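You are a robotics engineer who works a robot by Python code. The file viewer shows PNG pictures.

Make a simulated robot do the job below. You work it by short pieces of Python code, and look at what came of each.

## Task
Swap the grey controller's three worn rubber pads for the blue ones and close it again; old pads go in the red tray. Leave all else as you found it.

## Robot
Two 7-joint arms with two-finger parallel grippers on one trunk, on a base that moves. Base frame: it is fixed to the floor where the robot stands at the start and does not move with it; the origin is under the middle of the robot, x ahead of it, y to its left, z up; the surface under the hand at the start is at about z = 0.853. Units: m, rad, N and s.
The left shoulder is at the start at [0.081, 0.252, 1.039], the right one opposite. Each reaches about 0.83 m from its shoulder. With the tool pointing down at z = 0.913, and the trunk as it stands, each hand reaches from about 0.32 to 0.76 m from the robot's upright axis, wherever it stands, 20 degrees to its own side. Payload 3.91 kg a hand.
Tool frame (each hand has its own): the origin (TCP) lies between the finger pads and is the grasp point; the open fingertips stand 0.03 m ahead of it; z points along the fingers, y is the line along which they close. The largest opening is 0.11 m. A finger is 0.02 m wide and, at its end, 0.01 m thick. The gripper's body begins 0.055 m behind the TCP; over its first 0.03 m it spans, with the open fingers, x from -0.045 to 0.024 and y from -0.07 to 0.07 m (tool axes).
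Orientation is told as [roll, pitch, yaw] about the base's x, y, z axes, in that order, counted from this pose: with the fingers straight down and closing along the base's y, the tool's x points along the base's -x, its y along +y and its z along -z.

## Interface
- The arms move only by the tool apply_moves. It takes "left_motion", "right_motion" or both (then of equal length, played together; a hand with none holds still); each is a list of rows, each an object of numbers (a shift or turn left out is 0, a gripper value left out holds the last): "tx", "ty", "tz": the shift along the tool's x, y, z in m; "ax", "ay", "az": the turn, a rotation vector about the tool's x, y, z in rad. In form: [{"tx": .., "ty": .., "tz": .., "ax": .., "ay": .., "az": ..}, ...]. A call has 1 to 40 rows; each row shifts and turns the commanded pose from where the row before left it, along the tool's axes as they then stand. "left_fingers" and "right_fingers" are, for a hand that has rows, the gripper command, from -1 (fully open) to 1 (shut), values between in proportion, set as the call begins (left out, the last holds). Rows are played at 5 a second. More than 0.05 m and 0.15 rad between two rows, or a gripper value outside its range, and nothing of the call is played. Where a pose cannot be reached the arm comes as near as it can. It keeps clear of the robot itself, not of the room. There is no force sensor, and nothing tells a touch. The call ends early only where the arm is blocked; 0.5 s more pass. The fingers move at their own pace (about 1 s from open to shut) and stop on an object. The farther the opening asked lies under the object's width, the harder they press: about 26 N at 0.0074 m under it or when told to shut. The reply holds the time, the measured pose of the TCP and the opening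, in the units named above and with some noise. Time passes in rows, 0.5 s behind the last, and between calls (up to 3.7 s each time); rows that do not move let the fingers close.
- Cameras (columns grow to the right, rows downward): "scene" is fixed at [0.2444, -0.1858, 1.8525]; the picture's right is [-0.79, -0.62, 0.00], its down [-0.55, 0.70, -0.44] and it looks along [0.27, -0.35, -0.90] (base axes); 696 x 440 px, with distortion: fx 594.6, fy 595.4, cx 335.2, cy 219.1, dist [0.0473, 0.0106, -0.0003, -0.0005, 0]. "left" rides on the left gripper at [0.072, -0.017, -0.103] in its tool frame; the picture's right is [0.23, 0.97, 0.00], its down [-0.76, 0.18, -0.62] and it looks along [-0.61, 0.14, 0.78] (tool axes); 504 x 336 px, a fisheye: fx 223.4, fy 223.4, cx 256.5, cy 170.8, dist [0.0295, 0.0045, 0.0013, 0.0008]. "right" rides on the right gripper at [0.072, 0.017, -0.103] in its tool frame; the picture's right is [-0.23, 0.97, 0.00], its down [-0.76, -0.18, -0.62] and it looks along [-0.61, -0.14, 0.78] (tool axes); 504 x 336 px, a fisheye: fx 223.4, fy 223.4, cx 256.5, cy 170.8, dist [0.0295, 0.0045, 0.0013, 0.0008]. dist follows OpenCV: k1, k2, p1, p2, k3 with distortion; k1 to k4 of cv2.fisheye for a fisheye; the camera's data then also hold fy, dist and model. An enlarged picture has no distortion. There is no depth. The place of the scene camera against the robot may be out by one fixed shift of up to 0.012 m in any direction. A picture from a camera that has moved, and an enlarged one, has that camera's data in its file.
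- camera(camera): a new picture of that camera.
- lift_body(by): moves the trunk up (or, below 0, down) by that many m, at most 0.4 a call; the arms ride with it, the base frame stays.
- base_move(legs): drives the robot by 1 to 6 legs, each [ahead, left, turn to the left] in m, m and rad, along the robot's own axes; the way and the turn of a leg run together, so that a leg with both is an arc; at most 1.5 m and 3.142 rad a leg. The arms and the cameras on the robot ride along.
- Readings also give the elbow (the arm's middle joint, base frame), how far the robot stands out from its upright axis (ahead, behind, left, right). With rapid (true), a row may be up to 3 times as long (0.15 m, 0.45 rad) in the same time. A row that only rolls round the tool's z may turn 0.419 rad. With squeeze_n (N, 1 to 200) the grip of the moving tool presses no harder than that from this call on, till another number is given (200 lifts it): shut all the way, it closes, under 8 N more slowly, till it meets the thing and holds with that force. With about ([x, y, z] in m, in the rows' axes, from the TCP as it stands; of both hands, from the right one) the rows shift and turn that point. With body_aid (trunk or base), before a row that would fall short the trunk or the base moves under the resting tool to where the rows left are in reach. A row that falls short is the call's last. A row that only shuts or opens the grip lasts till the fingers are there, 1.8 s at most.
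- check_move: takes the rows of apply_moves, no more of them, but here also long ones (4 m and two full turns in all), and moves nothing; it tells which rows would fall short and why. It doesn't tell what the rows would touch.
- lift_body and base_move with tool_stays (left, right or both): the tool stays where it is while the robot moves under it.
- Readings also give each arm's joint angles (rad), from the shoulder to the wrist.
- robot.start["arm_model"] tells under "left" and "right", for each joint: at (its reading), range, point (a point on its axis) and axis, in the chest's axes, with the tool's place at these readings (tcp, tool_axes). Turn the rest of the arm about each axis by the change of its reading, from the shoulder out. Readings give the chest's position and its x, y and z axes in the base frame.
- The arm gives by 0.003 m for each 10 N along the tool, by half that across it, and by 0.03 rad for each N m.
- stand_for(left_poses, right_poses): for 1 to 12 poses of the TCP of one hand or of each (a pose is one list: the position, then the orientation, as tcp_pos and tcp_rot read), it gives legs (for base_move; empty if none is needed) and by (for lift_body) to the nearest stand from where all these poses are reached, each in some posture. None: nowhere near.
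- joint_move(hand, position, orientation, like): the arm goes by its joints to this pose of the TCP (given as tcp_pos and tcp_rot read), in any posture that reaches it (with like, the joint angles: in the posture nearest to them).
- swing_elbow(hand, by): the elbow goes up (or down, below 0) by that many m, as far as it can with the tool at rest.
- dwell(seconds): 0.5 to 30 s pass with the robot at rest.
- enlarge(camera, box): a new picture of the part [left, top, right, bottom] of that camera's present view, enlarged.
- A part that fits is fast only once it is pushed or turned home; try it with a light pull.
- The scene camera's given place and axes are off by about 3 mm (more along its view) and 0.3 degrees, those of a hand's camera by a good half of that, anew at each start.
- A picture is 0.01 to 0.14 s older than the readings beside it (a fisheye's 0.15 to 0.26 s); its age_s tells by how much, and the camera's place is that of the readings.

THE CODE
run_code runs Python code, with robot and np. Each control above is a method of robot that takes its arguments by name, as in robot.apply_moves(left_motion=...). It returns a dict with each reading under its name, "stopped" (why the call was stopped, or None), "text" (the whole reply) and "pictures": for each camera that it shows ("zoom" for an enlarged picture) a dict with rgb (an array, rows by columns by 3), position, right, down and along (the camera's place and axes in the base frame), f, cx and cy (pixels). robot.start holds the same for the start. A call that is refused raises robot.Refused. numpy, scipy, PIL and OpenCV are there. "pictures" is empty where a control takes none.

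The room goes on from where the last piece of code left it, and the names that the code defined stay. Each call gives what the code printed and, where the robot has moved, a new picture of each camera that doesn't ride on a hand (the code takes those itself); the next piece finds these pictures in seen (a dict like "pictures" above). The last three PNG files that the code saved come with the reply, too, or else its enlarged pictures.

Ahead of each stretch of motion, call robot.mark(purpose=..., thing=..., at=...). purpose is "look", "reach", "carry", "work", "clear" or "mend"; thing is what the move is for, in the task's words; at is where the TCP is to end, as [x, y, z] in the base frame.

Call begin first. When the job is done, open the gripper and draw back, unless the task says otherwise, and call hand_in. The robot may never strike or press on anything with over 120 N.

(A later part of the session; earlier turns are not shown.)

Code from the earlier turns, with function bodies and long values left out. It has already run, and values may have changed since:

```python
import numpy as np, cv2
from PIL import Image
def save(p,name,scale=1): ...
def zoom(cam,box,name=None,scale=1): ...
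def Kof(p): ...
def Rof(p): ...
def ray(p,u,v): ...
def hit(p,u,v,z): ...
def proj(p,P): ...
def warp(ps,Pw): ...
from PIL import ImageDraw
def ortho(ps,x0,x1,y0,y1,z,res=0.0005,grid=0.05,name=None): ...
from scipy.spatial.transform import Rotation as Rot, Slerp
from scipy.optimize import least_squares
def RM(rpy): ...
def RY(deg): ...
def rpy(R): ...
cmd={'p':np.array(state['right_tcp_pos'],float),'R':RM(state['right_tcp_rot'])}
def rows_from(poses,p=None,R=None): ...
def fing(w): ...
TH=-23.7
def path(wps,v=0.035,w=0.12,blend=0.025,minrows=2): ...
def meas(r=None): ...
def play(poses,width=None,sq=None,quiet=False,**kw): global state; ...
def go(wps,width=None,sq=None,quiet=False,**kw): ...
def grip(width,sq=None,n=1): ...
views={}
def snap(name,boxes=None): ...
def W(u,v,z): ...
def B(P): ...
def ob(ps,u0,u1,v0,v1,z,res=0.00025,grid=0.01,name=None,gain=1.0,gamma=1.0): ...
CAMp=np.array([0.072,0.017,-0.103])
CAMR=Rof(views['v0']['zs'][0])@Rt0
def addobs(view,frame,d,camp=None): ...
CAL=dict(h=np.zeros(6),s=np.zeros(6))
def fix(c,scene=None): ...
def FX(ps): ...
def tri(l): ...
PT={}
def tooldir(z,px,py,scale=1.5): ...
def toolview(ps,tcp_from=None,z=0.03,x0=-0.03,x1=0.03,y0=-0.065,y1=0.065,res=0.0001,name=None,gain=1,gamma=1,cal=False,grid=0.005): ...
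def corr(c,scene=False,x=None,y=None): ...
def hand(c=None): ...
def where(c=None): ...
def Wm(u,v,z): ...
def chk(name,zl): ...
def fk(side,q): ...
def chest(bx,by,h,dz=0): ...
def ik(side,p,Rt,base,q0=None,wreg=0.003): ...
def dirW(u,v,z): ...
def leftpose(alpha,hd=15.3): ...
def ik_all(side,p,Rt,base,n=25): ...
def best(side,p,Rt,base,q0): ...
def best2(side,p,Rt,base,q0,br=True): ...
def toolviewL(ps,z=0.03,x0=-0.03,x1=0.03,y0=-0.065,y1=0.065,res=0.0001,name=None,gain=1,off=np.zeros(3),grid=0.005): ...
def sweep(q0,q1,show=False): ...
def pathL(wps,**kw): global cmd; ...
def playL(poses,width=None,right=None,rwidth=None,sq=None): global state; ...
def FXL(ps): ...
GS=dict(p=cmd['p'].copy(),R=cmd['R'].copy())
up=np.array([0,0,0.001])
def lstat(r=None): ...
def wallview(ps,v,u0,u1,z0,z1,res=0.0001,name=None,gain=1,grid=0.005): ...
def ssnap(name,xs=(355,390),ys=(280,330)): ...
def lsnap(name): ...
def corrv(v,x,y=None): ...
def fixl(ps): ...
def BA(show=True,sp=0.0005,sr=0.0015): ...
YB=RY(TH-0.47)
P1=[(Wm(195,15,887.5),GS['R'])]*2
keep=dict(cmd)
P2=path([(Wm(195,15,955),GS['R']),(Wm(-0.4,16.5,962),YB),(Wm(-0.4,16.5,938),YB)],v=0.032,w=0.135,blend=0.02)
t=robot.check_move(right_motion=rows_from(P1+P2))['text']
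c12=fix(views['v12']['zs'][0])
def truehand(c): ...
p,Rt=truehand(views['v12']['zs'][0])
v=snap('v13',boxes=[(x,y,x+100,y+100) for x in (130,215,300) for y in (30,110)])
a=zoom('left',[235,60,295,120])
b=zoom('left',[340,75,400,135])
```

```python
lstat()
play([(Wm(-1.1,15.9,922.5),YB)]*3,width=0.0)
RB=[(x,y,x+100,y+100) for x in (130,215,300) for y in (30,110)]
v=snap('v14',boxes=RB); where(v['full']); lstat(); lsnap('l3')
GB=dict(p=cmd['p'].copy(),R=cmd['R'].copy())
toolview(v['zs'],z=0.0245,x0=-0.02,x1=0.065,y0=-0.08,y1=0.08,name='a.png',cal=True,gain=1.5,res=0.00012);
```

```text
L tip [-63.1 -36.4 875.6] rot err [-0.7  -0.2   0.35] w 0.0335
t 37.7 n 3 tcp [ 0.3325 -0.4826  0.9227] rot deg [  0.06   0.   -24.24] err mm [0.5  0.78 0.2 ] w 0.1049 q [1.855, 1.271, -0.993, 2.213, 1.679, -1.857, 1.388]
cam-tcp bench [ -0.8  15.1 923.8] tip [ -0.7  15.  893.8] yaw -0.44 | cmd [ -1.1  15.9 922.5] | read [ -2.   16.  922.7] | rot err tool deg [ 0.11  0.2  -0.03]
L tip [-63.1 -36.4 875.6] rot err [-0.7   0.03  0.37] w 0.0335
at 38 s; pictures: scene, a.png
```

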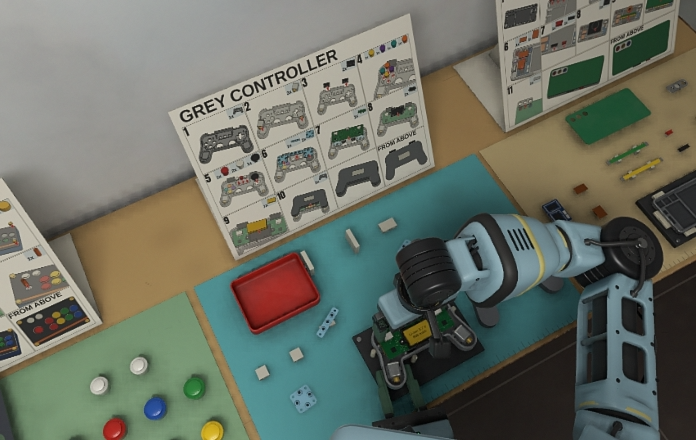

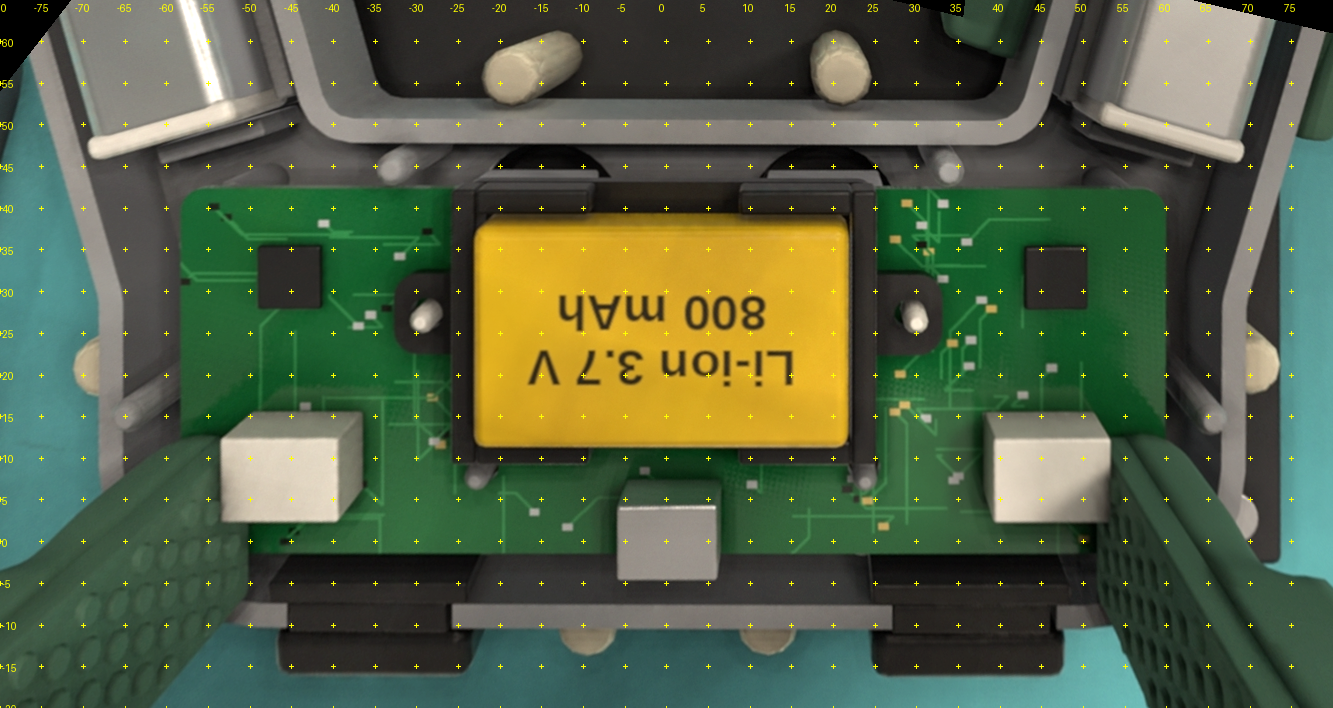

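```python
def sample(ps,P):
    sh=P.shape[:-1]; return warp_f(ps,P.reshape(-1,1,3)).reshape(sh+(3,))
def warp_f(ps,Pw):
    H,W_=Pw.shape[:2]; n=H*W_; k=int(np.ceil(n/512)); Pp=np.zeros((k*512,3)); Pp[:n]=Pw.reshape(-1,3); Pp[n:]=Pp[0]
    acc=np.zeros((k,512,3)); wt=np.zeros((k,512,1))
    for p in ps:
        uv=proj(p,Pp).reshape(k,512,2).astype(np.float32); h,w=p['rgb'].shape[:2]
        if 'f32' not in p: p['f32']=cv2.GaussianBlur(p['rgb'].astype(np.float32),(0,0),0.7)
        im=cv2.remap(p['f32'],uv[...,0],uv[...,1],cv2.INTER_LINEAR)
        m=np.clip(np.minimum(np.minimum(uv[...,0]-2,w-3-uv[...,0]),np.minimum(uv[...,1]-2,h-3-uv[...,1])),0,30)[...,None]
        acc+=im*m; wt+=m
    o=acc/np.maximum(wt,1e-6); o[wt[...,0]<1e-3]=np.nan
    return o.reshape(-1,3)[:n].reshape(H,W_,3)
def segpts(segs,step=0.0015):
    P=[];N=[];I=[]
    for i,(a,b,n) in enumerate(segs):
        k=max(2,int(np.linalg.norm(b-a)/step)); 
        for t in (np.arange(k)+0.5)/k: P.append(a+(b-a)*t); N.append(n); I.append(i)
    return np.array(P),np.array(N),np.array(I)
def edges(ps,P,N,rng_=0.002,chan=None):
    """offset along N (towards the dark side) of the bright-to-dark edge"""
    s=np.arange(-rng_,rng_+1e-9,0.00004); T=np.cross(N,[0,0,1.])
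    pts=P[:,None,None]+s[None,:,None,None]*N[:,None,None]+np.array([-4e-4,0,4e-4])[None,None,:,None]*T[:,None,None]
    rgb=sample(ps,pts).mean(2); g=rgb.mean(-1) if chan is None else chan(rgb)
    from scipy.ndimage import gaussian_filter1d
    d=-gaussian_filter1d(np.nan_to_num(g,nan=0),2.5,axis=1,order=1,mode='nearest'); d[np.isnan(g).any(1)]=0
    i=np.clip(d.argmax(1),1,len(s)-2); r=np.arange(len(P)); a,b,c=d[r,i-1],d[r,i],d[r,i+1]
    off=s[i]+0.00004*np.clip((a-c)/(2*(a-2*b+c)-1e-9),-1,1)
    ins=rgb[r,np.maximum(i-10,0)]
    return off,np.where((i>2)&(i<len(s)-3),b,0),ins
def posed(ps,p,Rc):
    o=[]
    for c in ps:
        if 'f32' not in c: c['f32']=cv2.GaussianBlur(c['rgb'].astype(np.float32),(0,0),0.7)
        d=dict(c); d.update(position=p,right=Rc[0],down=Rc[1],along=Rc[2]); o.append(d)
    return o
def fitcam(ps,p,Rc,model,ok=None,sp=0.002,sr=0.002,ranges=(0.0026,0.001,0.0005),chan=None,verbose=True,pivot=None):
    """camera pose that puts the model's edges where the pictures show them"""
    P,N,I=model; p0,R0_=p,Rc; x=np.zeros(6); pv=P.mean(0) if pivot is None else pivot
    def ap(x):
        Q=Rot.from_rotvec(x[3:]).as_matrix(); return pv+Q@(p0-pv)+x[:3],R0_@Q.T
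    for rg in ranges:
        p,Rc=ap(x); off,st,ins=edges(posed(ps,p,Rc),P,N,rg,chan)
        m=st>0.5
        if ok is not None: m&=ok(ins)
        D=((P+off[:,None]*N)[m]-p)@Rc.T
        def f(x):
            p,Rc=ap(x); d=D@Rc; X=p+d*((P[m,2]-p[2])/d[:,2])[:,None]
            return np.r_[((X-P[m])*N[m]).sum(1)/(rg/8),x[:3]/sp*3,x[3:5]/sr*3,x[5]/0.01]
        s=least_squares(f,x,loss='cauchy',x_scale=1e-3); x=s.x
    e=s.fun[:-6]*rg/8*1e3
    if verbose: print('  edges',m.sum(),'inl',(abs(e)<0.15).sum(),'med mm',round(float(np.median(abs(e))),3),'corr',np.round(x*1e3,2))
    return ap(x)
ZR=0.8912
def seg(a,b,side,z=ZR):
    a=W(a[0]*1e-3,a[1]*1e-3,z); b=W(b[0]*1e-3,b[1]*1e-3,z); t=(b-a)/np.linalg.norm(b-a)
    return (a,b,side*np.cross(t,[0,0,1.]))
def sh2b(x,y,c=(-0.6,-0.9),a=-0.5):
    a=np.radians(a); return (c[0]+x*np.cos(a)-y*np.sin(a),c[1]+x*np.sin(a)+y*np.cos(a))
raw=[((-26,32),(26,32),-1),((-26,29),(26,29),1),((-38,-32),(38,-32),1),((-38,-29),(38,-29),-1)]
for s_ in (1,-1):
    raw+=[((72*s_,-8),(72*s_,10),s_),((69*s_,-8),(69*s_,10),-s_),((73*s_,-13),(81.5*s_,-43),-s_),((70.1*s_,-13.8),(78.6*s_,-43.8),s_),((44.6*s_,-37),(48.9*s_,-52),s_),((47.5*s_,-36.2),(51.8*s_,-51.2),-s_)]
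segs=[seg(sh2b(*a),sh2b(*b),sd) for a,b,sd in raw]
grey=lambda c:(c.max(1)-c.min(1)<0.22*c.max(1))&(c.mean(1)>55)
def refine(segs,pss,rg=0.0012,ok=None,chan=None,step=0.0015):
    out=[]
    for a,b,n in segs:
        P,N,_=segpts([(a,b,n)],step); L=np.linalg.norm(b-a); t=(P-a)@(b-a)/L**2; done=False
        for ps in pss:
            off,st,ins=edges(ps,P,N,rg,chan); m=st>0.5
            if ok: m&=ok(ins)
            if m.mean()<0.6: continue
            s=least_squares(lambda k:(k[0]+k[1]*t[m]-off[m])/5e-5,[np.median(off[m]),0],loss='cauchy',x_scale=1e-4); k=s.x
            if np.median(abs(s.fun))>2: continue
            out.append((a+k[0]*n,b+(k[0]+k[1])*n,n)); done=True; print(np.round(B(out[-1][0])[:2]*1e3,2),np.round(B(out[-1][1])[:2]*1e3,2),m.sum(),pss.index(ps) if False else '',end=' | '); break
        if not done: print('miss',np.round(B(a)*1e3,1),end=' | ')
    return out
ref12=FX(views['v12']['zs']); refs=FX(views['s2']['zs'])
rimsegs=refine(segs,[ref12,refs],ok=grey)
RIM=segpts(rimsegs); print(len(RIM[0]))
def handfrom(p,Rc):
    Rt=Rc.T@Rot.from_rotvec(CAL['h'][3:]).as_matrix()@CAMR; U,_,Vt=np.linalg.svd(Rt); Rt=U@Vt
    return p-Rt@(CAMp+CAL['h'][:3]),Rt
def loc(name,model=None,verbose=True,**kw):
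    v=views[name]; p,Rc=corr(v['zs'][0]); p,Rc=fitcam(v['zs'],p,Rc,model or RIM,ok=grey,verbose=verbose,**kw)
    v['cam']=(p,Rc); v['ps']=posed(v['zs'],p,Rc); ph,Rt=handfrom(p,Rc); v['hand']=(ph,Rt)
    tip=B(ph+Rt[:,2]*0.03)*1e3; cp_,cR_=v['cmd']; e=np.degrees(Rot.from_matrix(cR_.T@Rt).as_rotvec())
    if verbose: print(name,'tip',np.round(tip,2),'minus cmd',np.round(tip-B(cp_+cR_[:,2]*0.03)*1e3,2),'yaw',round(np.degrees(rpy(Rt)[2])-TH,2),'rot err',np.round(e,2))
    return ph,Rt
for n in ('v12','v13','v14'): loc(n)
```

```text
[-26.32  31.38] [25.68 30.92] 30  | [-26.35  28.33] [25.65 27.84] 34  | [-38.88 -32.59] [ 37.12 -33.33] 50  | [-38.85 -29.52] [ 37.15 -30.24] 50  | [71.33 -9.53] [71.48  8.47] 7  | [68.3 -9.5] [68.46  8.5 ] 10  | [ 72.41 -14.5 ] [ 80.75 -44.55] 20  | [ 69.44 -15.29] [ 77.78 -45.34] 20  | [ 43.62 -38.3 ] [ 47.78 -53.34] 10  | [ 46.58 -37.51] [ 50.75 -52.55] 10  | [-72.89  -8.27] [-72.72   9.73] 9  | [-69.82  -8.3 ] [-69.61   9.7 ] 9  | [-74.04 -13.17] [-82.93 -43.05] 20  | [-71.06 -14.02] [-79.96 -43.9 ] 20  | [-45.69 -37.46] [-50.09 -52.43] 9  | [-48.63 -36.62] [-53.06 -51.58] 9  | 336
  edges 319 inl 316 med mm 0.005 corr [ 0.    0.   -0.    0.01  0.02  0.02]
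v12 tip [  0.68  17.21 909.31] minus cmd [1.08 0.71 1.31] yaw -0.41 rot err [-0.14  0.1  -0.05]
  edges 313 inl 312 med mm 0.006 corr [ 1.43 -1.13 -2.3   0.51 -6.96  1.73]
v13 tip [ -0.82  16.89 891.74] minus cmd [0.58 0.99 0.04] yaw -0.33 rot err [-0.08 -0.12 -0.14]
  edges 313 inl 312 med mm 0.006 corr [ 1.53 -0.78 -2.23  0.72 -6.71  2.21]
v14 tip [ -0.66  16.71 891.73] minus cmd [ 0.44  0.81 -0.77] yaw -0.31 rot err [-0.09 -0.13 -0.16]
at 38 s; pictures: none, as the robot has not moved
```

```python
robot.mark(purpose='carry',thing="circuit board with battery and holder, to its two rests",at=list(Wm(-55,200,914)))
play([(GB['p']+d*up,YB) for d in (1.5,3.5,5.5,7.5)])
v=snap('v15',boxes=RB); loc('v15',sr=0.004); lstat()
toolview(v['zs'],z=0.0237,x0=-0.02,x1=0.065,y0=-0.08,y1=0.08,name='a.png',cal=True,gain=1.5,res=0.00016);
zoom('left',[235,50,415,170],'b.png',2);
```

```text
t 38.8 n 4 tcp [ 0.3318 -0.4853  0.9298] rot deg [  0.17   0.   -24.24] err mm [-0.2  -1.92 -0.2 ] w 0.1049 q [1.869, 1.269, -0.983, 2.21, 1.695, -1.874, 1.391]
  edges 301 inl 298 med mm 0.006 corr [-0.34 -0.43 -3.8   0.13 -4.    1.24]
v15 tip [  0.18  16.65 897.98] minus cmd [ 1.28  0.75 -2.02] yaw -0.4 rot err [-0.15 -0.19 -0.07]
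L tip [-63.2 -36.4 875.6] rot err [-0.48 -0.09  0.29] w 0.0335
at 39 s; pictures: scene, a.png, b.png
```

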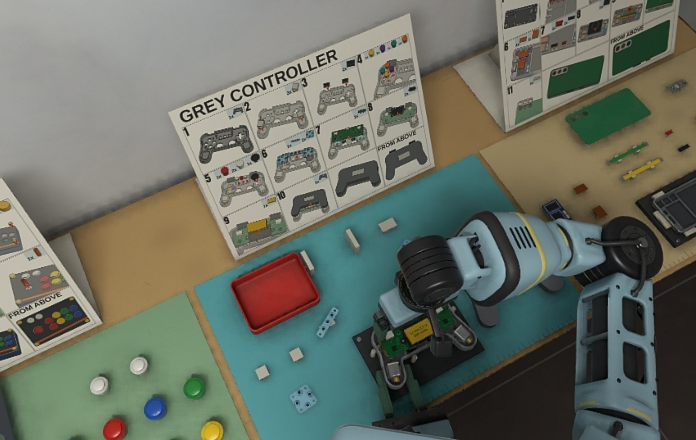

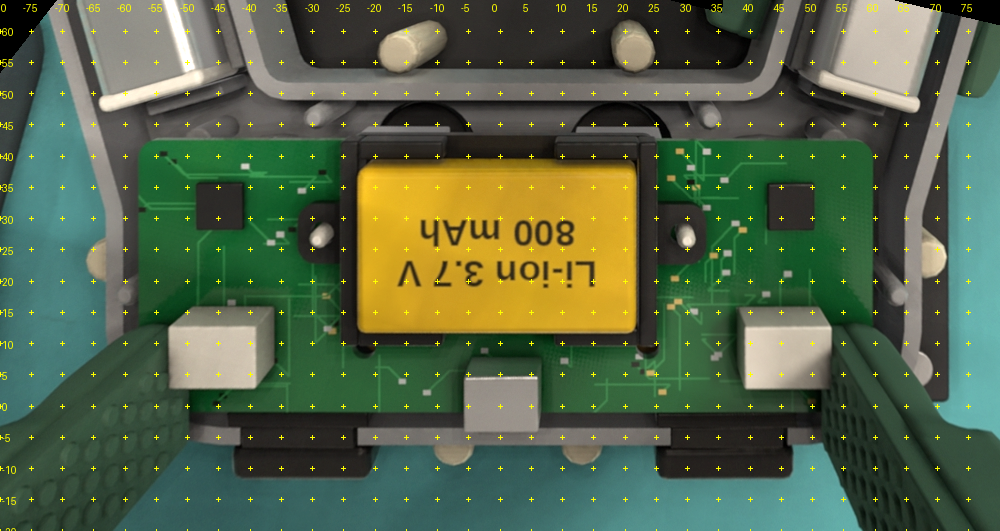

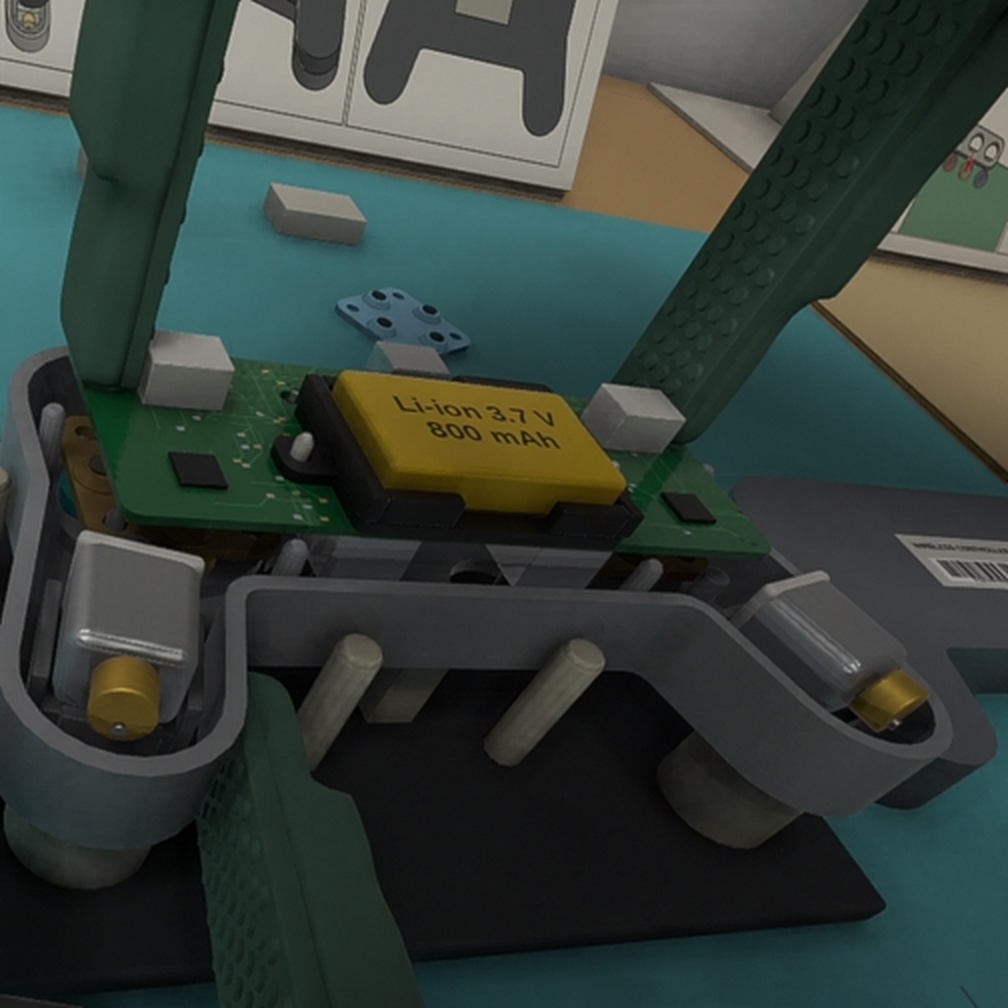

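```python
play([(Wm(-1.8,15.9,922.5+d),YB) for d in (9.5,12,15,19,24)])
v=snap('v16',boxes=RB); loc('v16',sr=0.004); lstat()
zoom('left',[235,20,425,160],'b.png',2);
```

```text
t 40.1 n 5 tcp [ 0.334  -0.4821  0.9461] rot deg [  0.06   0.   -24.24] err mm [ 1.72  0.64 -0.4 ] w 0.1049 q [1.902, 1.246, -0.963, 2.192, 1.726, -1.916, 1.403]
  edges 218 inl 213 med mm 0.005 corr [-0.38 -0.09 -3.5   1.26 -4.34  1.24]
v16 tip [ -1.53  16.48 913.07] minus cmd [ 0.27  0.58 -3.43] yaw -0.33 rot err [-0.15 -0.16 -0.14]
L tip [-63.2 -36.4 875.7] rot err [-0.49 -0.09  0.26] w 0.0335
at 40 s; pictures: scene, b.png
```

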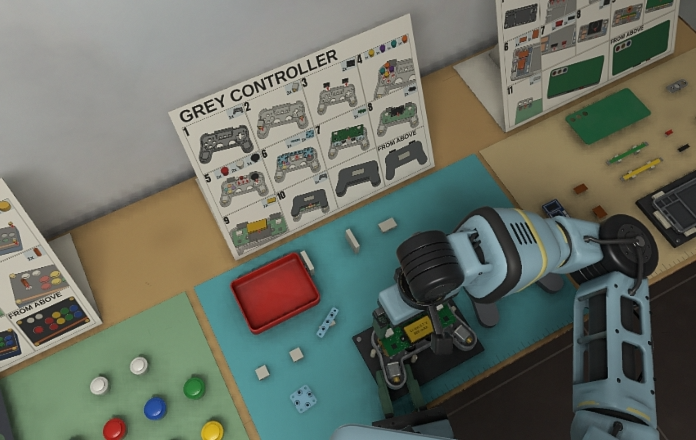

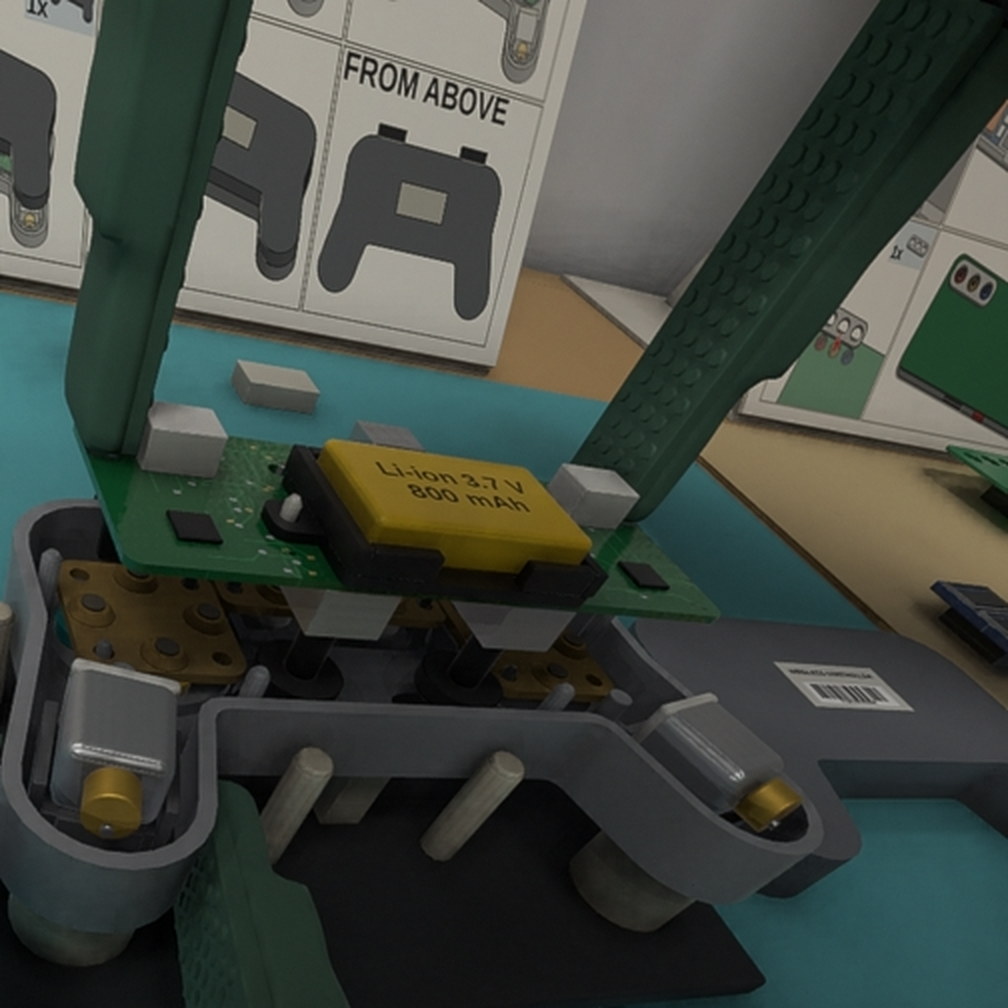

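```python
print([ (z['age_s']) for z in views['v16']['zs']], views['v16']['zs'][0]['position'])
v=snap('v17',boxes=RB); print([z['age_s'] for z in v['zs']],v['zs'][0]['position']); loc('v17',sr=0.004); where(v['full'])
for n in ('v12','v13','v14','v15','v16'): 
    print(n,np.round(B(hand(views[n]['zs'][0])[0])*1e3,1),np.round(B(views[n]['tcp'][0])*1e3,1),np.round(B(views[n]['cmd'][0])*1e3,1),np.round(B(views[n]['hand'][0])*1e3,1))
```

```text
[0.177, 0.177, 0.177, 0.177, 0.177, 0.177] [ 0.2745 -0.4382  1.0495]
[0.177, 0.177, 0.177, 0.177, 0.177, 0.177] [ 0.2745 -0.4382  1.0495]
  edges 219 inl 213 med mm 0.006 corr [-0.37 -0.1  -3.5   1.25 -4.37  1.25]
v17 tip [ -1.53  16.48 913.08] minus cmd [ 0.27  0.58 -3.42] yaw -0.33 rot err [-0.14 -0.16 -0.14]
cam-tcp bench [ -1.8  16.9 946.5] tip [ -1.8  16.9 916.5] yaw -0.4 | cmd [ -1.8  15.9 946.5] | read [ -3.1  17.2 946.1] | rot err tool deg [ 0.02  0.04 -0.07]
v12 [  0.8  17.  938.5] [  0.7  17.7 937.7] [ -0.4  16.5 938. ] [  0.8  17.3 939.3]
v13 [ -1.3  15.3 923.8] [ -2.5  16.2 922.7] [ -1.4  15.9 921.7] [ -0.8  16.8 921.7]
v14 [ -0.8  15.1 923.8] [ -2.   16.  922.7] [ -1.1  15.9 922.5] [ -0.6  16.6 921.7]
v15 [ -0.3  16.8 931.7] [  0.7  16.5 929.8] [ -1.1  15.9 930. ] [  0.3  16.5 928. ]
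v16 [ -1.8  16.9 946.5] [ -3.1  17.2 946.1] [ -1.8  15.9 946.5] [ -1.5  16.4 943.1]
at 40 s; pictures: 327_zoom.png, 328_zoom.png, 329_zoom.png
```

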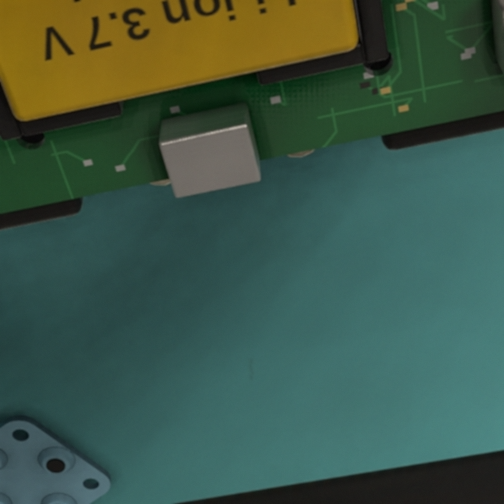

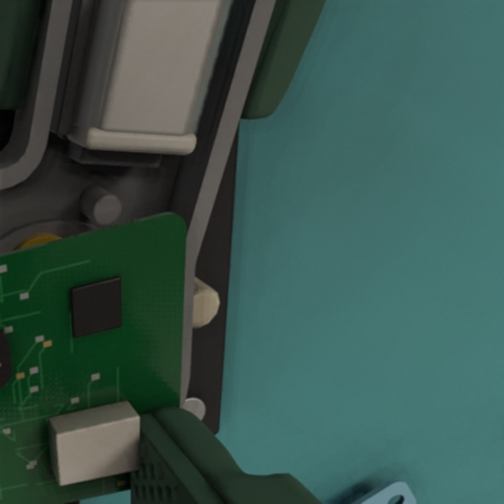

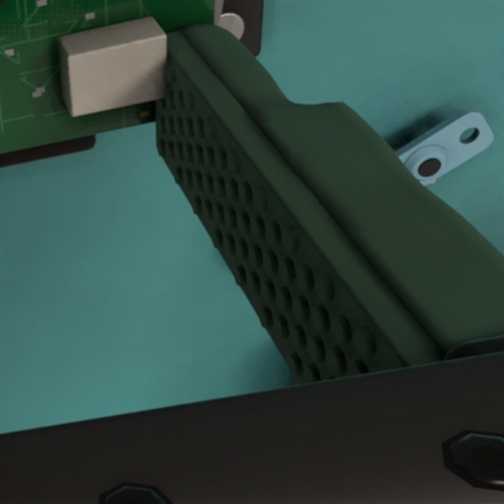

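```python
def still(n=1): return [(cmd['p'],cmd['R'])]*n
def hold(P,n=1): return P+[P[-1]]*n
YR=RY(TH-0.2)
P=path([(Wm(-1.8,16,975),YB),(Wm(-54.8,213,965),YR),(Wm(-54.8,213,920),YR)],v=0.026,blend=0.018)+[(Wm(-54.8,213,z),YR) for z in (917,915.3,914.6,914.6)]
t=robot.check_move(right_motion=rows_from(P))['text']; print(t)
for p_,_ in P: print(np.round(B(p_)*1e3),end=' ')
if t.startswith('every'):
    r=play(P); print(r['right_elbow']); lstat()
    v=snap('v18',boxes=RB); where(v['full'])
    toolview(v['zs'],z=0.0237,x0=-0.02,x1=0.065,y0=-0.08,y1=0.08,name='a.png',cal=True,gain=1.5,res=0.00016);
    zoom('left',[175,0,295,80],'b.png',2);
    ssnap('s3'); lsnap('l4')
    ob(FX(views['s3']['zs']),-0.09,0.09,-0.07,0.05,0.8875,res=0.00013,name='c.png',gain=1.6,grid=0.01);
```

```text
every row is in reach
[ -2.  16. 956.] [ -3.  20. 972.] [ -9.  41. 974.] [-15.  65. 972.] [-22.  89. 971.] [-28. 113. 970.] [-34. 137. 969.] [-41. 161. 968.] [-47. 186. 966.] [-53. 207. 962.] [-55. 213. 944.] [-55. 213. 927.] [-55. 213. 920.] [-55. 213. 917.] [-55. 213. 915.] [-55. 213. 915.] [-55. 213. 915.] t 43.9 n 17 tcp [ 0.5344 -0.5134  0.9155] rot deg [  0.06   0.   -24.24] err mm [0.34 0.04 0.9 ] w 0.1049 q [2.149, 0.869, -1.368, 1.333, 1.52, -1.763, 0.915]
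[0.2527, -0.6309, 1.0479]
L tip [-63.3 -36.3 876.1] rot err [-0.49 -0.03  0.26] w 0.0335
cam-tcp bench [-55.3 213.3 915.2] tip [-55.3 213.2 885.2] yaw -0.46 | cmd [-54.8 213.  914.6] | read [-55.  213.3 915.5] | rot err tool deg [-0.03  0.04  0.26]
at 44 s; pictures: scene, a.png, b.png, c.png
```

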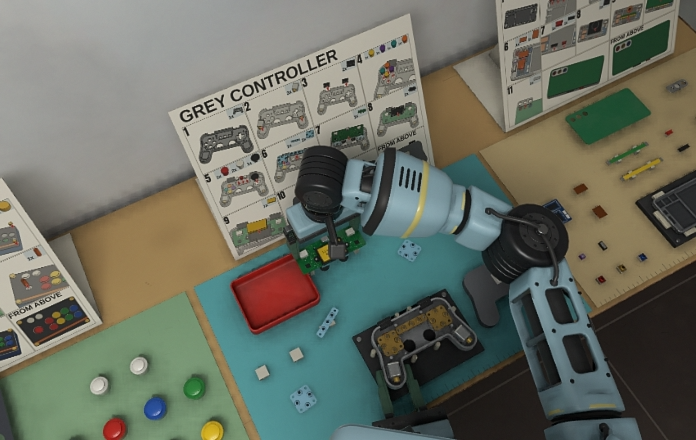

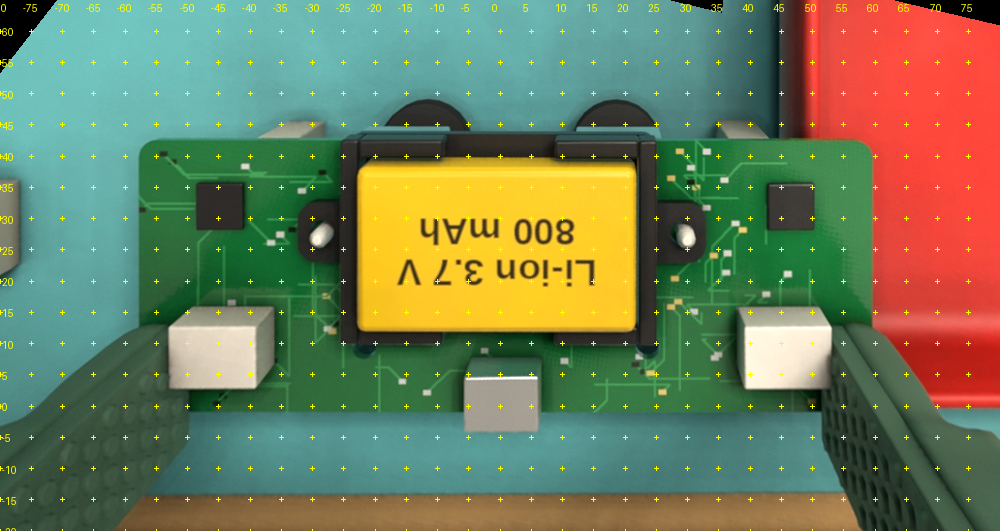

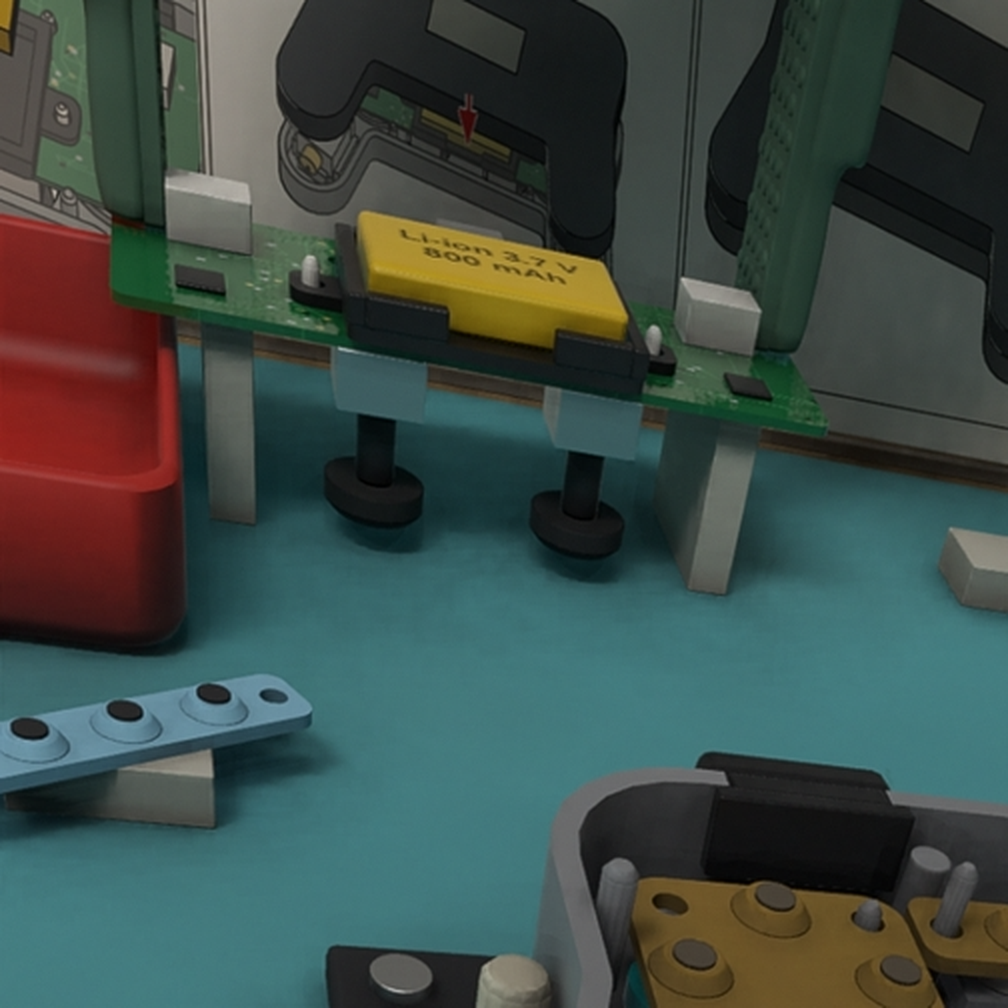

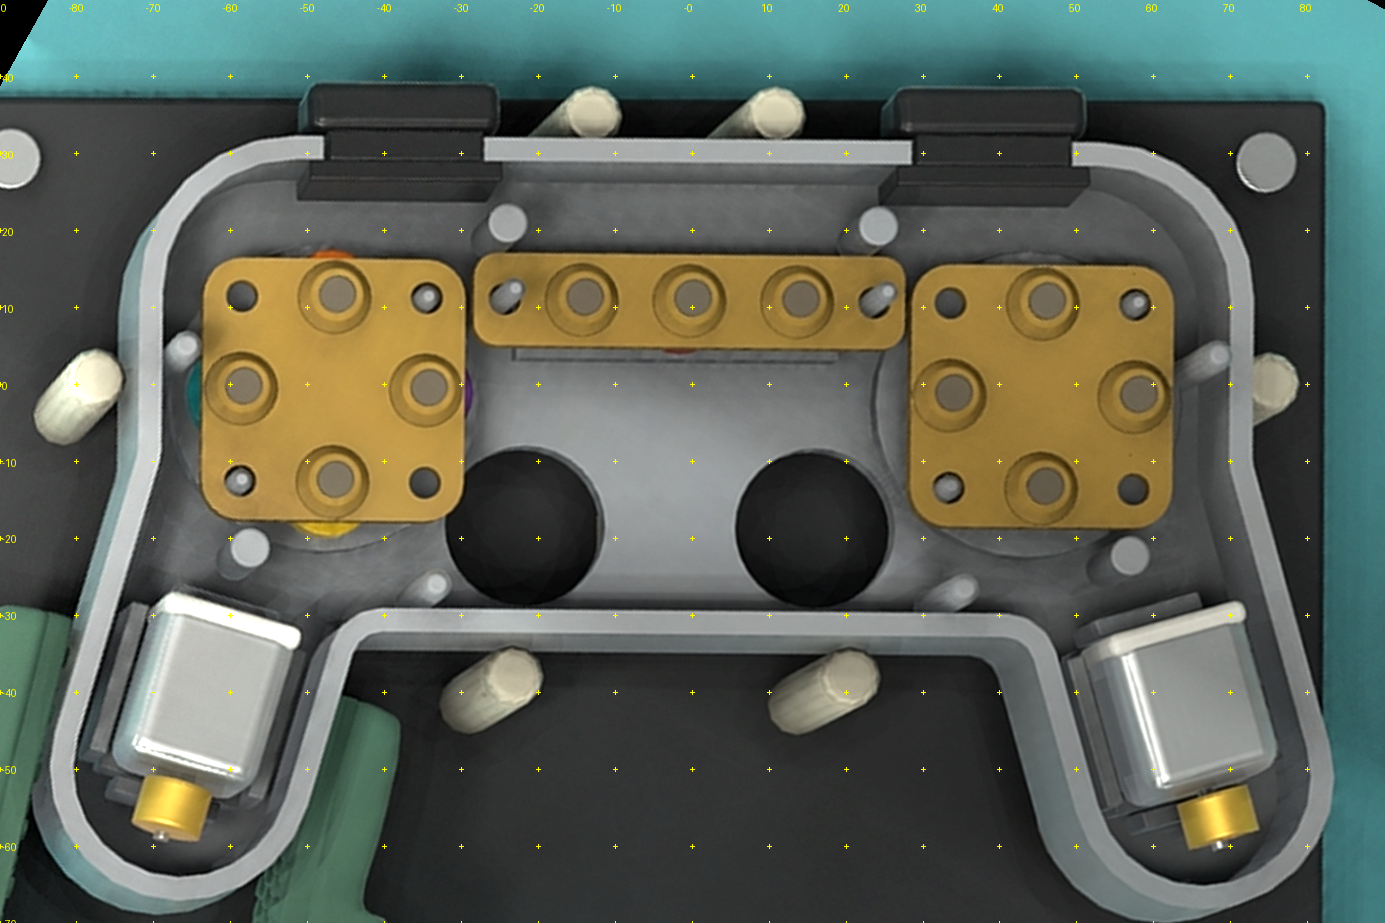

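```python
def sideview(ps,x=0.0098,y0=0.035,y1=0.07,z0=-0.005,z1=0.035,res=0.00005,gain=1.8,grid=0.002):
    c=ps[0]; p,Rc=corr(c); pt,Rt=handfrom(p,Rc)
    Z,Y=np.meshgrid(z0+np.arange(int(round((z1-z0)/res)))*res,y0+np.arange(int(round((y1-y0)/res)))*res,indexing='ij')
    a=np.clip(warp(FX(ps),np.stack([np.full_like(Y,x),Y,Z],-1)@Rt.T+pt)*float(gain),0,255).astype(np.uint8)
    im=Image.fromarray(a); d=ImageDraw.Draw(im)
    for zz in np.arange(np.ceil(z0/grid)*grid,z1,grid):
        vv=(zz-z0)/res; d.text((2,vv-5),f'{zz*1e3:.0f}',fill=(255,255,0))
        for y in np.arange(np.ceil(y0/grid)*grid,y1,grid):
            u=(y-y0)/res; d.line([u-2,vv,u+2,vv],fill=(255,255,0)); d.line([u,vv-2,u,vv+2],fill=(255,255,0))
    for y in np.arange(np.ceil(y0/grid)*grid,y1,grid): d.text(((y-y0)/res-8,2),f'{y*1e3:.0f}',fill=(255,255,0))
    return np.array(im)
a=sideview(views['v1']['zs'],y0=0.038,y1=0.062,z0=0.002,z1=0.034)
b=wallview(fixl(views['l3']['zs']),0.0069,-0.072,-0.048,0.887,0.919,res=0.00005,gain=1.8,grid=0.002)
save(np.hstack([a,b[:a.shape[0]]]),'a.png')
ob(fixl(views['l4']['zs']),-0.08,0.08,-0.04,0.045,0.8873,res=0.00012,name='b.png',gain=1.8,grid=0.01);
zoom('left',[240,65,330,130],'c.png',2.4);
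```

```text
at 44 s; pictures: a.png, b.png, c.png
```

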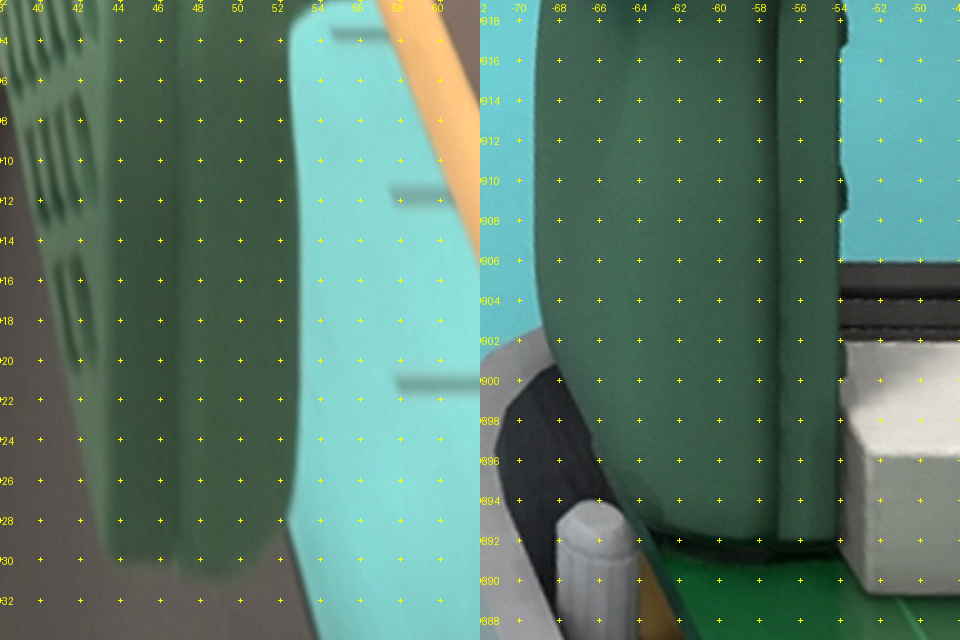

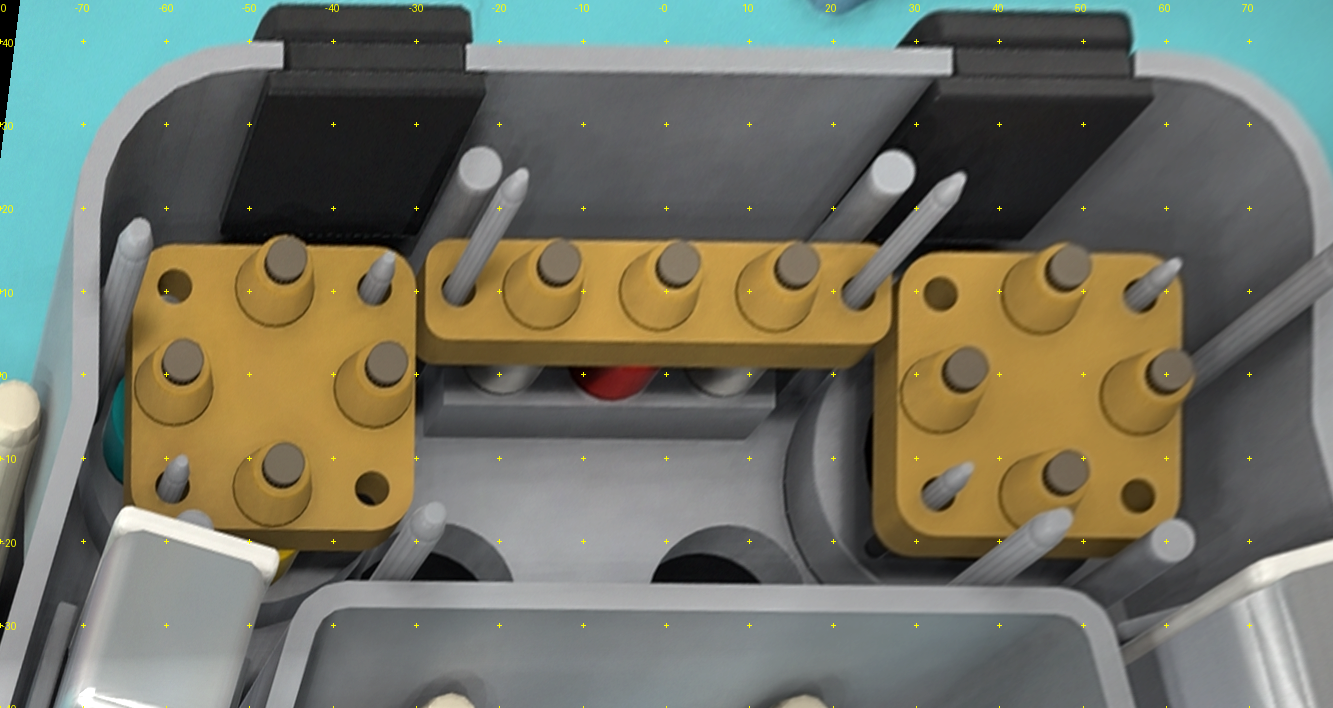

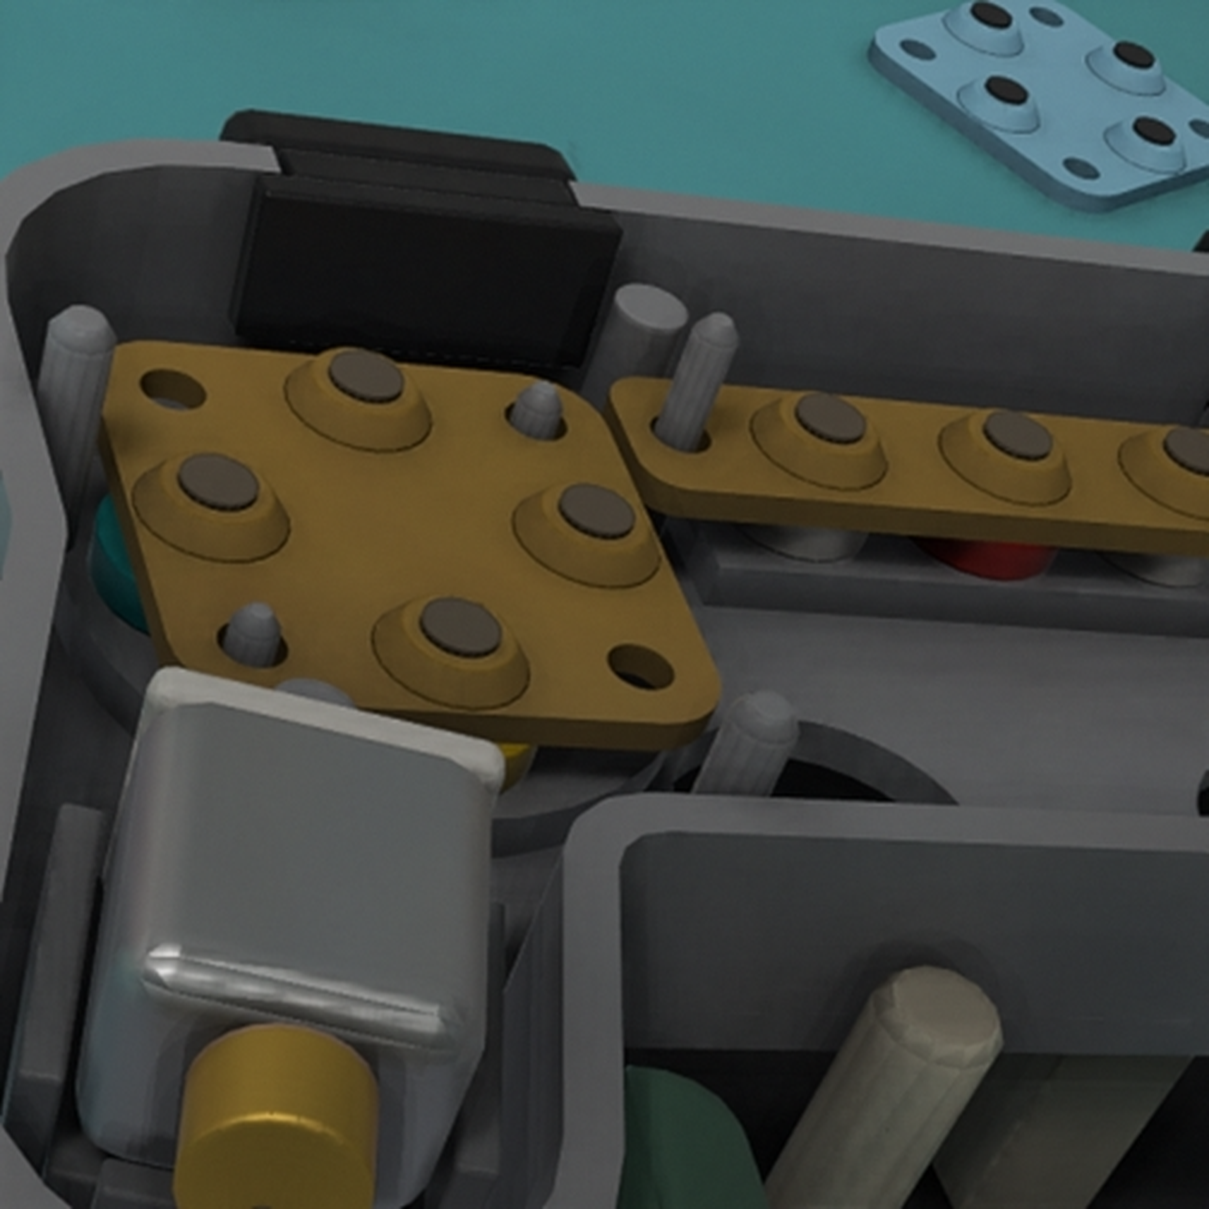

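```python
def locL(name):
    v=views[name]; c=fixl(v['zs'])[0]; p,Rc=fitcam(v['zs'],c['position'],Rof(c),RIM,ok=grey,sr=0.004,ranges=(0.0015,0.0008,0.0005)); v['cam']=(p,Rc); v['ps']=posed(v['zs'],p,Rc); return v['ps']
def locS(name):
    v=views[name]; c=fix(v['zs'][0]); p,Rc=fitcam(v['zs'],c['position'],Rof(c),RIM,ok=grey,sp=0.002,sr=0.0003,ranges=(0.0015,0.0008,0.0005)); v['cam']=(p,Rc); v['ps']=posed(v['zs'],p,Rc); return v['ps']
locL('l4'); locS('s3')
def mkray(c_used,cam,frame,px,py):
    u0,v1,res,z=frame; P=W(u0+px*res,v1-py*res,z); d=Rof(c_used)@(P-c_used['position']); d=cam[1].T@d
    return cam[0],d/np.linalg.norm(d)
cs=fix(views['s3']['zs'][0]); cl=fixl(views['l4']['zs'])[0]
fS=(-0.09,0.05,0.00013,0.8875); fL=(-0.08,0.045,0.00012,0.8873)
pairs=dict(Lh1=((241.5,296),(175,286)),Lh3=((425,482.5),(372,489)),Ld_far=((337.5,294),(286,259)),Ld_right=((429,387.5),(386.5,362.5)),Ld_near=((335.5,479.5),(283,465)),Ld_left=((244,385.5),(183,360.5)),
 Rh1=((950.5,303),(940,293.5)),Rh3=((1133,489.5),(1137.5,496)),Rd_far=((1046.5,300.5),(1068,266)),Rd_right=((1138.5,394),(1170,371)),Rd_near=((1045,486.5),(1065.5,472)),Rd_left=((953.5,392.5),(965.5,367.5)),
 Sd1=((585.5,297),(559,261)),Sd2=((693,298),(679,262)),Sd3=((801,299),(797.5,264)),
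 postFL=((508,223),(480,167)),postFR=((878.5,226),(893.5,171)),postNR=((1130,555),(1172,540)),
 pinL1=((428,296),(387,256)),pinL2=((241,479),(181,460)),pinR1=((1138,302.5),(1176,262)),pinR2=((949,486),(968,467)),pinS1=((516,288),(522,174)),pinS2=((887,291.5),(960,177)),
 bumpLi1=((311,176),(268,92)),bumpLi2=((503,177),(485,95)),bumpRi1=((896,180),(936,96)),bumpRi2=((1090,183),(1152,98)),bumpLb1=((298,199),(220,232)),
 motL=((293,636),(268,561)),motL0=((172,602),(126,518)))
for n,(a,b) in pairs.items():
    l=[mkray(cs,views['s3']['cam'],fS,*a),mkray(cl,views['l4']['cam'],fL,*b)]; X=tri(l); PT[n]=X
    print(n,np.round(B(X)*1e3,2),round(1e3*np.linalg.norm(np.cross(X-l[0][0],l[0][1])),2))
print(B(views['s3']['cam'][0]),B(views['l4']['cam'][0]))
```

```text
edges 265 inl 263 med mm 0.021 corr [ 0.48 -0.72 -0.81  0.98  1.97 -0.05]
  edges 333 inl 330 med mm 0.021 corr [ 0.09 -0.05 -0.62 -0.    0.08 -0.33]
Lh1 [-58.44  11.77 886.22] 0.03
Lh3 [-34.6  -12.48 886.13] 0.01
Ld_far [-46.44  11.63 888.29] 0.04
Ld_right [-34.58  -0.5  888.28] 0.06
Ld_near [-46.7  -12.43 888.22] 0.05
Ld_left [-58.56  -0.25 888.29] 0.02
Rh1 [ 33.73  10.89 886.17] 0.07
Rh3 [ 57.5  -13.42 886.19] 0.01
Rd_far [ 45.59  10.81 888.26] 0.08
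Rd_right [ 57.61  -1.4  888.22] 0.02
Rd_near [ 45.4  -13.33 888.24] 0.07
Rd_left [ 33.51  -1.14 888.3 ] 0.07
Sd1 [-14.33  11.26 888.35] 0.12
Sd2 [ -0.33  11.1  888.39] 0.06
Sd3 [ 13.71  10.99 888.3 ] 0.07
postFL [-24.56  20.65 889.3 ] 0.07
postFR [ 23.53  20.25 889.25] 0.04
postNR [ 56.19 -22.44 889.18] 0.0
pinL1 [-34.83  11.31 888.7 ] 0.1
pinL2 [-59.01 -12.46 888.68] 0.0
pinR1 [ 57.31  10.44 888.78] 0.07
pinR2 [ 32.86 -13.47 888.85] 0.07
pinS1 [-24.63  11.22 894.28] 0.05
pinS2 [ 23.25  10.71 894.39] 0.0
bumpLi1 [-50.35  26.38 890.92] 0.0
bumpLi2 [-25.47  26.27 890.79] 0.0
bumpRi1 [ 25.47  25.7  891.07] 0.17
bumpRi2 [ 50.41  25.46 891.01] 0.07
bumpLb1 [-50.36  25.31 881.94] 0.09
motL [-53.91 -33.99 896.58] 0.11
motL0 [-69.38 -29.7  896.84] 0.05
[-0.23899223 -0.17702564  1.84245812] [-0.10831581 -0.13512121  0.97892678]
at 44 s; pictures: none, as the robot has not moved
```

```python
def lean(R,du,dv,deg):
    """lean the hand's top towards (du,dv) in bench axes"""
    d=dirW(du,dv,0.); d/=np.linalg.norm(d); return Rot.from_rotvec(np.cross([0,0,1.],d)*np.radians(deg)).as_matrix()@R
def tcp_of(tip,R): return Wm(*tip)-R[:,2]*0.03
REST=dict(p=cmd['p'].copy(),R=cmd['R'].copy())
robot.mark(purpose='clear',thing="circuit board",at=list(REST['p']+25*up))
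play([(REST['p']+0.5*up,YR)]*2+[(REST['p']+d*up,YR) for d in (4,12,24)],width=0.11)
RS=lean(RY(TH+90-0.5),0,-1,15)
P=hold(path([(Wm(-50,190,955),lean(RY(TH+10),0,-1,2)),(tcp_of((6.7,10.2,918),RS),RS),(tcp_of((6.7,10.2,899),RS),RS)],v=0.03,w=0.135,blend=0.012))
t=robot.check_move(right_motion=rows_from(P))['text']; print(t)
if t.startswith('every'):
    robot.mark(purpose='reach',thing="worn rubber strip pad",at=list(tcp_of((6.7,10.2,885.7),RS)))
    r=play(P,width=0.014); print(r['right_elbow']); lstat()
    RB2=[(x,y,x+100,y+100) for x in (165,250) for y in (0,65,130)]
    v=snap('v19',boxes=RB2); loc('v19',sr=0.004); save(v['full'],'a.png',2)
    ob(v['ps'],-0.075,0.075,-0.04,0.04,0.8862,res=0.00012,name='b.png',gain=1.6);
    zoom('left',[255,40,375,140],'c.png',2);
```

```text
t 45.5 n 5 tcp [ 0.5341 -0.5155  0.9384] rot deg [  0.17   0.   -24.24] err mm [ 0.04 -2.06 -0.2 ] w 0.1101 q [2.183, 0.859, -1.349, 1.312, 1.527, -1.812, 0.904]
every row is in reach
t 48.9 n 16 tcp [ 0.3159 -0.4867  0.9293] rot deg [-14.95  -0.29  65.49] err mm [-0.64 -1.59  1.32] w 0.0135 q [2.173, 1.388, -1.302, 2.435, 1.529, -1.733, -0.087]
[0.1096, -0.7204, 1.05]
L tip [-63.2 -36.3 876.2] rot err [-0.54 -0.03  0.27] w 0.0335
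  edges 205 inl 189 med mm 0.012 corr [-1.04  0.36 -2.22  2.42 -0.45  2.02]
v19 tip [  7.49   9.73 896.95] minus cmd [ 0.79 -0.47 -2.05] yaw 89.39 rot err [-0.12 -0.09  0.16]
at 49 s; pictures: scene, a.png, b.png, c.png
```

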